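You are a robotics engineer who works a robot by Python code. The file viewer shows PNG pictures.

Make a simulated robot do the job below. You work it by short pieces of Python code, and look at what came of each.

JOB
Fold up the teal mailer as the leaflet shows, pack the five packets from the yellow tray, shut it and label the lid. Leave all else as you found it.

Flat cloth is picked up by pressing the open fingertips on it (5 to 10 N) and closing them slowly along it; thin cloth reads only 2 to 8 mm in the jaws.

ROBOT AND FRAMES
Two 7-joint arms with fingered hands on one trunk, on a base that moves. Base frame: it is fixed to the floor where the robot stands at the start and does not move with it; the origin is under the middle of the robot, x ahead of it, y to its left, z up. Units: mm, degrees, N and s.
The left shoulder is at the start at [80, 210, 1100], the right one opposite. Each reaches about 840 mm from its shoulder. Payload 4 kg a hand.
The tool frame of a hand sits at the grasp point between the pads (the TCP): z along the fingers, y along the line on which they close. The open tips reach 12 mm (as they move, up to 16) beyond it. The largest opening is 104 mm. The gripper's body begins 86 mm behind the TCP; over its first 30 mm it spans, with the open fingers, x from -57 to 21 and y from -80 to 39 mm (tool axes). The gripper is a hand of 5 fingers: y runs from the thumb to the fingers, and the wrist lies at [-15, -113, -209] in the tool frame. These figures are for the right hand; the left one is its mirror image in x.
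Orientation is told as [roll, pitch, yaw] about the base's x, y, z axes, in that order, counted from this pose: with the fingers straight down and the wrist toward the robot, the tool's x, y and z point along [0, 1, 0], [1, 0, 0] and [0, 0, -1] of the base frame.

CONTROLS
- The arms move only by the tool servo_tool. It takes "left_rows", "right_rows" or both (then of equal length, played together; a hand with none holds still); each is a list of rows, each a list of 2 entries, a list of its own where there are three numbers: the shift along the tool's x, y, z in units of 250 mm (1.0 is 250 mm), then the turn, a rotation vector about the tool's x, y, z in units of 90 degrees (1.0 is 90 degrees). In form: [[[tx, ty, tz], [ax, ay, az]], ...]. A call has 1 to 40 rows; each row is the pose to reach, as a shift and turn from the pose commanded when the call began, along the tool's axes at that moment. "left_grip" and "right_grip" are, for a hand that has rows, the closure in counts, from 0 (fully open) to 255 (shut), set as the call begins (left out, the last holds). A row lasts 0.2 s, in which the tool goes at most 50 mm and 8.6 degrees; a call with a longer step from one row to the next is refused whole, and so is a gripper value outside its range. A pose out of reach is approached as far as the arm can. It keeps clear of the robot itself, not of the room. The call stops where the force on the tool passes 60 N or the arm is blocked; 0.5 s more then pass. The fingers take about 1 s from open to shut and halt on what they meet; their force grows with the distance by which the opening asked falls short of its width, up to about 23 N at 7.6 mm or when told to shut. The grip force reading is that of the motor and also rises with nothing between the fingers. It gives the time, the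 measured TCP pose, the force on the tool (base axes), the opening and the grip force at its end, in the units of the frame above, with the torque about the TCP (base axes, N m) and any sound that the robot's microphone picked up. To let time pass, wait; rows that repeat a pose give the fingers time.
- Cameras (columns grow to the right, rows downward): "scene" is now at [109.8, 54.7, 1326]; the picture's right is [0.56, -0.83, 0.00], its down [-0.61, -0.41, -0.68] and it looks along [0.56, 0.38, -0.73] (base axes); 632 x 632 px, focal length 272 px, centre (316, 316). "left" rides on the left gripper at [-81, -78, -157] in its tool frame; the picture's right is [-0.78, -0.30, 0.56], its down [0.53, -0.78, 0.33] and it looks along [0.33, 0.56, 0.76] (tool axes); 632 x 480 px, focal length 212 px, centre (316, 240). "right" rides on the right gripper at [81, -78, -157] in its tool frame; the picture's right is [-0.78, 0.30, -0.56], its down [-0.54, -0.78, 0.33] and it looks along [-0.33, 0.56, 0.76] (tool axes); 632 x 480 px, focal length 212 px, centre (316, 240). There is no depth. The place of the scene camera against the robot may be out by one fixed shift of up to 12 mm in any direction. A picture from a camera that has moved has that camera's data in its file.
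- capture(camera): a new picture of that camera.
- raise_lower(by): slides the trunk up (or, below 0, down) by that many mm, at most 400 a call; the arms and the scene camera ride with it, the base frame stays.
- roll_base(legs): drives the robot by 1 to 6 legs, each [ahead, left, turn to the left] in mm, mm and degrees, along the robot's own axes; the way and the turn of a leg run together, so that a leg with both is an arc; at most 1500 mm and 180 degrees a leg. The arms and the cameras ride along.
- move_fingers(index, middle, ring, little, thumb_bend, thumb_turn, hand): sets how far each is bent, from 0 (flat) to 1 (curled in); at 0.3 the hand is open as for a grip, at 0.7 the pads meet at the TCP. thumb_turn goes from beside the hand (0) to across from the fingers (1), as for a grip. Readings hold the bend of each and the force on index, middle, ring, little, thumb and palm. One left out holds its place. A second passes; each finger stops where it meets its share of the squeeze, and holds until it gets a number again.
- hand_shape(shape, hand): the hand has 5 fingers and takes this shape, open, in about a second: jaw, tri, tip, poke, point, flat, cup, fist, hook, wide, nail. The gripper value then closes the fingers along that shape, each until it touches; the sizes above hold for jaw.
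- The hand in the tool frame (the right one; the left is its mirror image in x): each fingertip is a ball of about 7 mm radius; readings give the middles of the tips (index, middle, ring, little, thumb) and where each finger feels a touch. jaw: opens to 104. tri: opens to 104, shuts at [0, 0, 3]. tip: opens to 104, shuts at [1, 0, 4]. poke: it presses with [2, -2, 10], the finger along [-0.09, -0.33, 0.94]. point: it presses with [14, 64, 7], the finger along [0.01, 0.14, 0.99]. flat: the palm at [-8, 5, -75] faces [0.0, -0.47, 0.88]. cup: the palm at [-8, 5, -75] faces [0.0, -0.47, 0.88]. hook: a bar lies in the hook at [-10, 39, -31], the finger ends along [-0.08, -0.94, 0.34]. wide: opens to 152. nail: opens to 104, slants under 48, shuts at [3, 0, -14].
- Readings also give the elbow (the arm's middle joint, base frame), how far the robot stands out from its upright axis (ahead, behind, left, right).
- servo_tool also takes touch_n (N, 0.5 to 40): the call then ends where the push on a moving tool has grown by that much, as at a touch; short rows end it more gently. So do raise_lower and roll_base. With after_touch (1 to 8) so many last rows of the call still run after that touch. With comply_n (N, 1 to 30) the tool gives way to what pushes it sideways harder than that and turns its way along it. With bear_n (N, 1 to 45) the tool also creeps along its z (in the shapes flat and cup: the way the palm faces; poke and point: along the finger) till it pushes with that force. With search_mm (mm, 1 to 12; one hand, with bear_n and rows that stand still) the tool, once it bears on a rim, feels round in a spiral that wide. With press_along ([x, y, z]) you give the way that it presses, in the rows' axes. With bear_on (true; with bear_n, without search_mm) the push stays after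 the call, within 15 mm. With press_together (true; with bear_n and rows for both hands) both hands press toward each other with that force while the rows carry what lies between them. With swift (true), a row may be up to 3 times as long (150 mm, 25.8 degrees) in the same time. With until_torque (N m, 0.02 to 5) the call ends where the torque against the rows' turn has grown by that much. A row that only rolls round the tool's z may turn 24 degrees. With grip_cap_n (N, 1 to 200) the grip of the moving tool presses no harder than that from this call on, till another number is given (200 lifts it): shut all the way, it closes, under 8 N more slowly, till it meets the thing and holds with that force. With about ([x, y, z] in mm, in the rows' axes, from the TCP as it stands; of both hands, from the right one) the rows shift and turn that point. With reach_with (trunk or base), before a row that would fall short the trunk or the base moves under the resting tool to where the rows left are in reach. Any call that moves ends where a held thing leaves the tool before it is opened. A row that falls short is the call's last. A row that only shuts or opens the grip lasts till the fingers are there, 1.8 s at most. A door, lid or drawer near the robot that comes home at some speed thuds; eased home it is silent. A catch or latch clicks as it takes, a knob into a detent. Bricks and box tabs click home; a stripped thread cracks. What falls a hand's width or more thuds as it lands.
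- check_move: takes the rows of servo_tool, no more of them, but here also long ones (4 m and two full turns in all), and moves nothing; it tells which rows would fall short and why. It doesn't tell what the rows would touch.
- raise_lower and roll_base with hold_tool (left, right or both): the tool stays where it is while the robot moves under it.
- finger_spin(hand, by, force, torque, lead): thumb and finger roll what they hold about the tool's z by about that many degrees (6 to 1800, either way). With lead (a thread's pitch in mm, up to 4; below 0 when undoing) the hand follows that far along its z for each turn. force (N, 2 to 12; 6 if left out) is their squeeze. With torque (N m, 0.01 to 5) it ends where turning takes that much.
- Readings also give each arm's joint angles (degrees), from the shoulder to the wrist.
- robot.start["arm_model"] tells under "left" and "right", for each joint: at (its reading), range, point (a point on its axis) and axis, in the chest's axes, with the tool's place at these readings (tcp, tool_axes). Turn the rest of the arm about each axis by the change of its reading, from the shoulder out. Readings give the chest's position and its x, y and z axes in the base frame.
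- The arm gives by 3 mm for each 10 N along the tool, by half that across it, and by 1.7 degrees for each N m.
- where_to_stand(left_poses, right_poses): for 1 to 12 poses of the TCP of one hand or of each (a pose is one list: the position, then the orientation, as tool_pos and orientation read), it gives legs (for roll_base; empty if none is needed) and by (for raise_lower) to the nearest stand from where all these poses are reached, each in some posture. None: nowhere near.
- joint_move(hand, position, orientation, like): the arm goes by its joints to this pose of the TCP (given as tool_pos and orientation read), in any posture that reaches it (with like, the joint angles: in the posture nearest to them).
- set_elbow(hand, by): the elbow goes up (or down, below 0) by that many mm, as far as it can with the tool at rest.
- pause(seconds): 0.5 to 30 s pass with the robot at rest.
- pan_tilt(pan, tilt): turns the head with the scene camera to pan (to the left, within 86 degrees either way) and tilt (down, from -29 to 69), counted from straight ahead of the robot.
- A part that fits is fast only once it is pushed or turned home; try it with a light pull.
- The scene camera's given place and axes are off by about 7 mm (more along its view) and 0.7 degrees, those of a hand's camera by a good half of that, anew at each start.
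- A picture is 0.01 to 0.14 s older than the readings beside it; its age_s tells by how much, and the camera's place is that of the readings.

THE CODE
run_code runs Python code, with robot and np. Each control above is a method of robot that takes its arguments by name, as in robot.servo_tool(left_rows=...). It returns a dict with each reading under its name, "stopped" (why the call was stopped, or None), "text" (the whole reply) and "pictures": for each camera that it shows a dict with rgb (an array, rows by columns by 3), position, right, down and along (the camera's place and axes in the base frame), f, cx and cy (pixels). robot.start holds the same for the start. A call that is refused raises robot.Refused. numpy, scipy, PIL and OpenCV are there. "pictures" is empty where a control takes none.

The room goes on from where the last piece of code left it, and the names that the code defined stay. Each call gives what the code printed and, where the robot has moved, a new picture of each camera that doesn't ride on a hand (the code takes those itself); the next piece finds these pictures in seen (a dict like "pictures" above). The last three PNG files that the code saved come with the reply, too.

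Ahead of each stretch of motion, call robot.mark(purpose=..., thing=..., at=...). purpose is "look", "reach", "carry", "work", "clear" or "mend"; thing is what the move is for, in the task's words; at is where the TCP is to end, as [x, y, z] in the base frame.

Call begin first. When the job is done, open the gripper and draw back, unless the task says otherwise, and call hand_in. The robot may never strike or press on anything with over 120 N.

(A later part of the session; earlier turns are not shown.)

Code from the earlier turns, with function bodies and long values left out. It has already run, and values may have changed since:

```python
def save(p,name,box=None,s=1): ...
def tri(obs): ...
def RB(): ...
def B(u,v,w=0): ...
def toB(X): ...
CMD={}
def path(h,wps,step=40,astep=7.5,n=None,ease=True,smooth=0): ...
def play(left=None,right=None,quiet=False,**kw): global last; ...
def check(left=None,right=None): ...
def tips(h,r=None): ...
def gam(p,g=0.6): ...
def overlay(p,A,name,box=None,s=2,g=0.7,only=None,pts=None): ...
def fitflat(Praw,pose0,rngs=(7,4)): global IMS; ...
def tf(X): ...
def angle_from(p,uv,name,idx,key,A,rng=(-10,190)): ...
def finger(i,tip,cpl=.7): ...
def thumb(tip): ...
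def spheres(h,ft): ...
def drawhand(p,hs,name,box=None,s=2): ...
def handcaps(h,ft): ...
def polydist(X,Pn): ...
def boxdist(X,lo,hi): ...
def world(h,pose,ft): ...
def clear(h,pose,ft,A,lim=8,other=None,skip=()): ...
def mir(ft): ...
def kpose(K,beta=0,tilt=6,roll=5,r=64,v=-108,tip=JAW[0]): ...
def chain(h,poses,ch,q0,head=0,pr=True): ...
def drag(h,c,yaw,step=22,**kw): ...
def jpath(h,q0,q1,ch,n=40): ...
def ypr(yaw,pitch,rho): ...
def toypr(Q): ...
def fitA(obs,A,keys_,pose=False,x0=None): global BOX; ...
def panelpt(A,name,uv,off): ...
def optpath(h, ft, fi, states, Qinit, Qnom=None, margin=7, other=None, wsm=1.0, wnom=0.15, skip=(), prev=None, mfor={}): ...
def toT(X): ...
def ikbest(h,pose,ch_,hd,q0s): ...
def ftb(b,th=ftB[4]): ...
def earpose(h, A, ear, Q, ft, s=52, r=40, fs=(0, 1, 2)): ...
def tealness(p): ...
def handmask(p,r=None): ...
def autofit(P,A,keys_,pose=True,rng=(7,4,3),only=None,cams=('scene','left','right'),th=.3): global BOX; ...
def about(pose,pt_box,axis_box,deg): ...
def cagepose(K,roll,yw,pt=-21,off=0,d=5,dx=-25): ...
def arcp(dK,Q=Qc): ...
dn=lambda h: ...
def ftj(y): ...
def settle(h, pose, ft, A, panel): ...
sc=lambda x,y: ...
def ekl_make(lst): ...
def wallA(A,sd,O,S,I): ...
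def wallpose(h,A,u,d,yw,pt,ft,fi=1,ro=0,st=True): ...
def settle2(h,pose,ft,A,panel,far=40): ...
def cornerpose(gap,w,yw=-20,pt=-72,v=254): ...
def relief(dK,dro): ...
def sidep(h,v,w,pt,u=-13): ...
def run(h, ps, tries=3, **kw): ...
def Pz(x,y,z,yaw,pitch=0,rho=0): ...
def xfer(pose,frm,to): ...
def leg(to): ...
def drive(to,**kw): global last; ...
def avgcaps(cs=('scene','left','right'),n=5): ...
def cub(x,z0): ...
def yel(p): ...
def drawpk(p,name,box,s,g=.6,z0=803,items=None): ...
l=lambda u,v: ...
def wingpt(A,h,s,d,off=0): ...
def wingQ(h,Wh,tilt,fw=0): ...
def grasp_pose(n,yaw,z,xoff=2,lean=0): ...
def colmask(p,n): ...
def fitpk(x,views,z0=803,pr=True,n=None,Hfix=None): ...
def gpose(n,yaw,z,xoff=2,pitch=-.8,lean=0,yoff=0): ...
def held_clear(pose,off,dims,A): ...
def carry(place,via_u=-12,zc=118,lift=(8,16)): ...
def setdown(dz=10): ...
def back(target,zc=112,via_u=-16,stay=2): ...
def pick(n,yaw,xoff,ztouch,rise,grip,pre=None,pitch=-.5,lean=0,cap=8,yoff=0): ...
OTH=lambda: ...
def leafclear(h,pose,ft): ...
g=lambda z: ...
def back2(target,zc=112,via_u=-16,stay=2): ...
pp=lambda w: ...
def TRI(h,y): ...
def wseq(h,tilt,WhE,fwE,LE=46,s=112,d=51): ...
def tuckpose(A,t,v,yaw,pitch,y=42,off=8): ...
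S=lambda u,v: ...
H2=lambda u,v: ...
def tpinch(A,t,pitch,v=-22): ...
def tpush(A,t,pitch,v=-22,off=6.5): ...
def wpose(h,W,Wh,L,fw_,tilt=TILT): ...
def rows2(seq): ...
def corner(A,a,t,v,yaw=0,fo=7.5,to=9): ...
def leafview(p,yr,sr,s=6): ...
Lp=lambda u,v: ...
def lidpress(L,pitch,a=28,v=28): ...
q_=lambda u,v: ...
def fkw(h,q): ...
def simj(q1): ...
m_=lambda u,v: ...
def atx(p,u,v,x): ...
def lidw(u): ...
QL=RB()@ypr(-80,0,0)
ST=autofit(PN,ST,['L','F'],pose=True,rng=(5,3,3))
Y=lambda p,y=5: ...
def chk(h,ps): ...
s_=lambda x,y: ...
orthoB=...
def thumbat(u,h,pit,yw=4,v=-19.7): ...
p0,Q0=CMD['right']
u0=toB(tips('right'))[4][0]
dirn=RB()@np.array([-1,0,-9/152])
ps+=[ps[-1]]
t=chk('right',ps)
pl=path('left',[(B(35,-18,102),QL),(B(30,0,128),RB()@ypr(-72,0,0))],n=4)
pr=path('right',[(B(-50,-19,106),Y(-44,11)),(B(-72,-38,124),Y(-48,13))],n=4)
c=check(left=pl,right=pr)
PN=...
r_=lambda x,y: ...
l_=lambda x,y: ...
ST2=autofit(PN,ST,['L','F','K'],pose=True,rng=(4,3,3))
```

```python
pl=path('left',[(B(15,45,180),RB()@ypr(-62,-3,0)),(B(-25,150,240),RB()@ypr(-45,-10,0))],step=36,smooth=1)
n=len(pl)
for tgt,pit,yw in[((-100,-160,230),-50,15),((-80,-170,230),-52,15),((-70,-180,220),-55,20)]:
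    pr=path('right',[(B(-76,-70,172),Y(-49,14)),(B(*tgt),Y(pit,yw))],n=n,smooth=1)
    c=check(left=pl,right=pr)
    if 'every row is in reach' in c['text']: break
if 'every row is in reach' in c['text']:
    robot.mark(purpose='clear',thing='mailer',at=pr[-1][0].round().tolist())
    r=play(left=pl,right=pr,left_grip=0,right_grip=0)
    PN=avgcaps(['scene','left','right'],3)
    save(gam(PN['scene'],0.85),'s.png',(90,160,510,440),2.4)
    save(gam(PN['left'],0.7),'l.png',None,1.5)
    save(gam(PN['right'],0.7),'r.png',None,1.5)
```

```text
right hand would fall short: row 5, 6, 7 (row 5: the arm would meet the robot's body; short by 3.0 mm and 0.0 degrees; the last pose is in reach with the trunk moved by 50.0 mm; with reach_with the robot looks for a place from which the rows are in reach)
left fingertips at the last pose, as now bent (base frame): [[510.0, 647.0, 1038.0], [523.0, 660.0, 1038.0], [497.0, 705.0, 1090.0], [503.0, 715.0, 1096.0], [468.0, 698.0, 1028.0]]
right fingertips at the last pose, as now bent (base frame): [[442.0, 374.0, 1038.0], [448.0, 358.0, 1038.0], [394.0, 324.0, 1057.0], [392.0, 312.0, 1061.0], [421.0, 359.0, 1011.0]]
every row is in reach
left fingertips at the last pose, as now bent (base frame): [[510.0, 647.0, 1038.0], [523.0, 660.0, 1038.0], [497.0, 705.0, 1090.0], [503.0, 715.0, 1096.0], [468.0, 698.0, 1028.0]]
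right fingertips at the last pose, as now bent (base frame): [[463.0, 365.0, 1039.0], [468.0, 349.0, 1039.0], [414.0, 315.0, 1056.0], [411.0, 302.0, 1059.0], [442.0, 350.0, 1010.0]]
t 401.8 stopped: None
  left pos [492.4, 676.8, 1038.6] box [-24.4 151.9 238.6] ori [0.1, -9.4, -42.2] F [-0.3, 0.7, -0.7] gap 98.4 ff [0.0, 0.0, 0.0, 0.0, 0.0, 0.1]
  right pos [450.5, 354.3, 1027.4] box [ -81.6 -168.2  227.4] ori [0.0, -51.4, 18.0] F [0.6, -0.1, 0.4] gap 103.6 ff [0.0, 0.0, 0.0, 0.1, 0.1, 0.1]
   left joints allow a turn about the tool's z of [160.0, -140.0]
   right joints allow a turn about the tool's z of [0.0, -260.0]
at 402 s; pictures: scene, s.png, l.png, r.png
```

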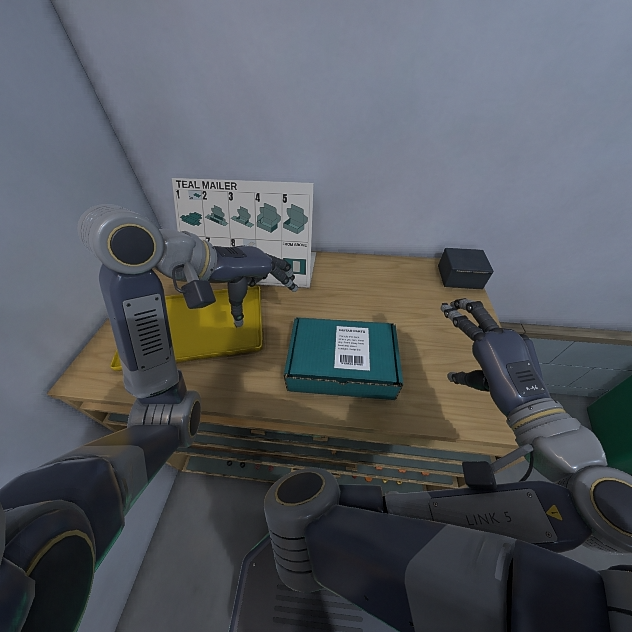

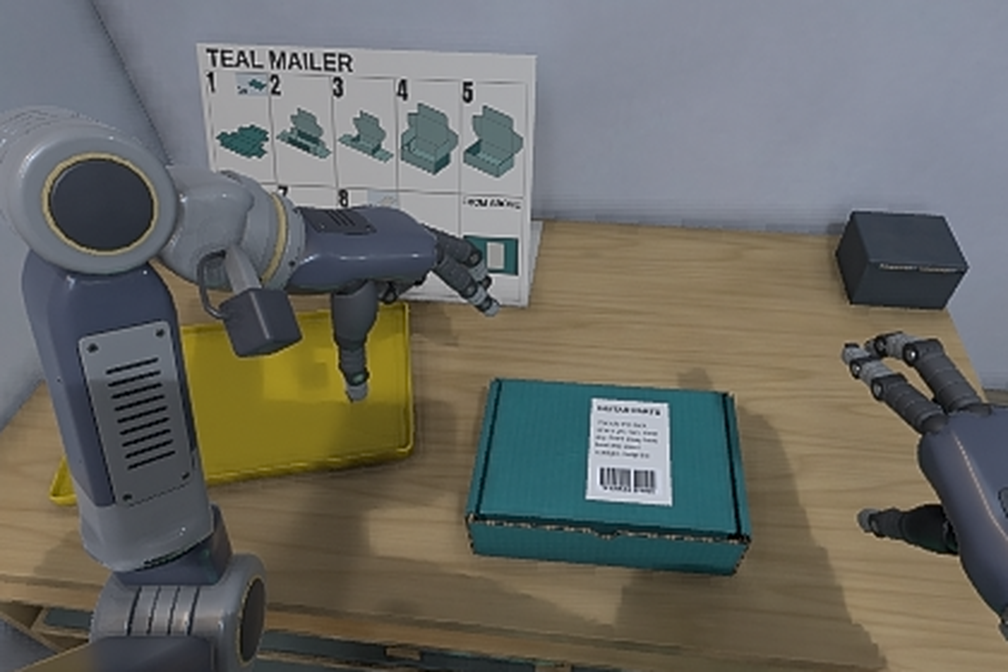

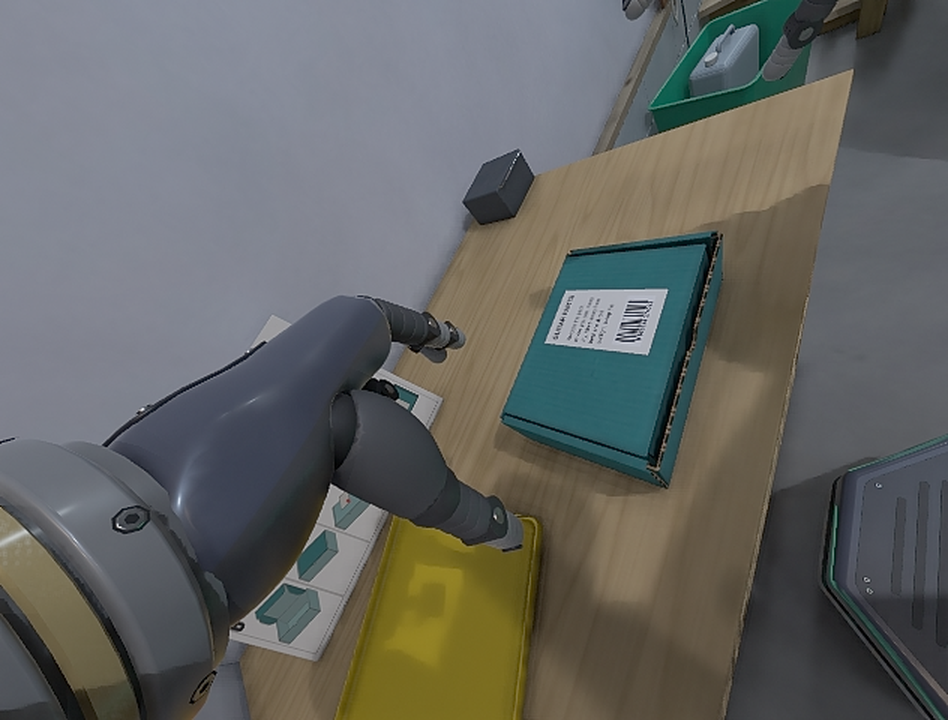

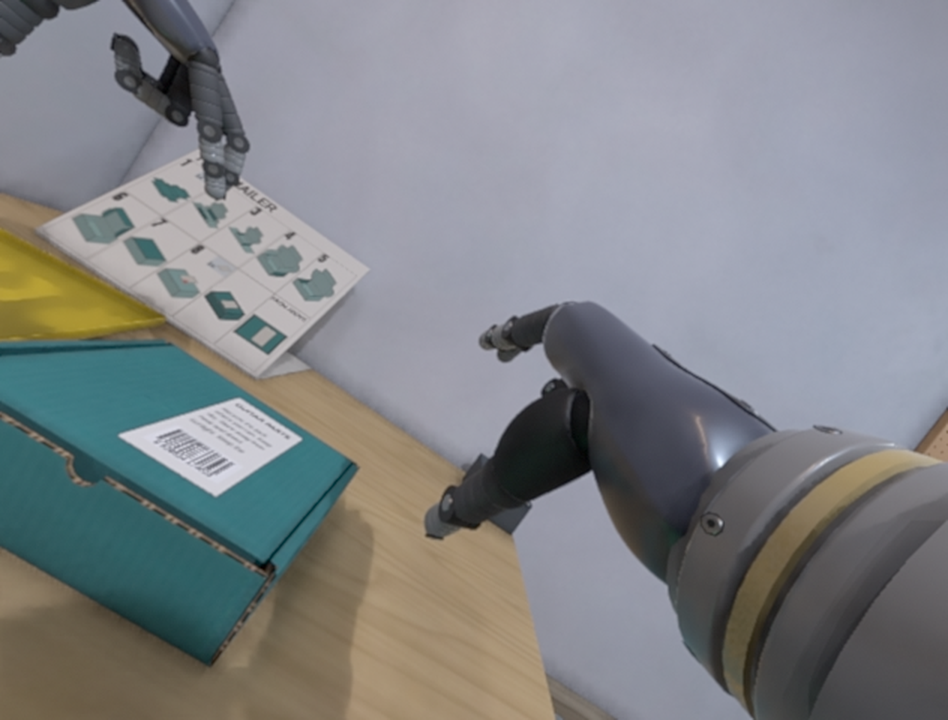

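Request:
hand_in()

```text
Handed in.
```

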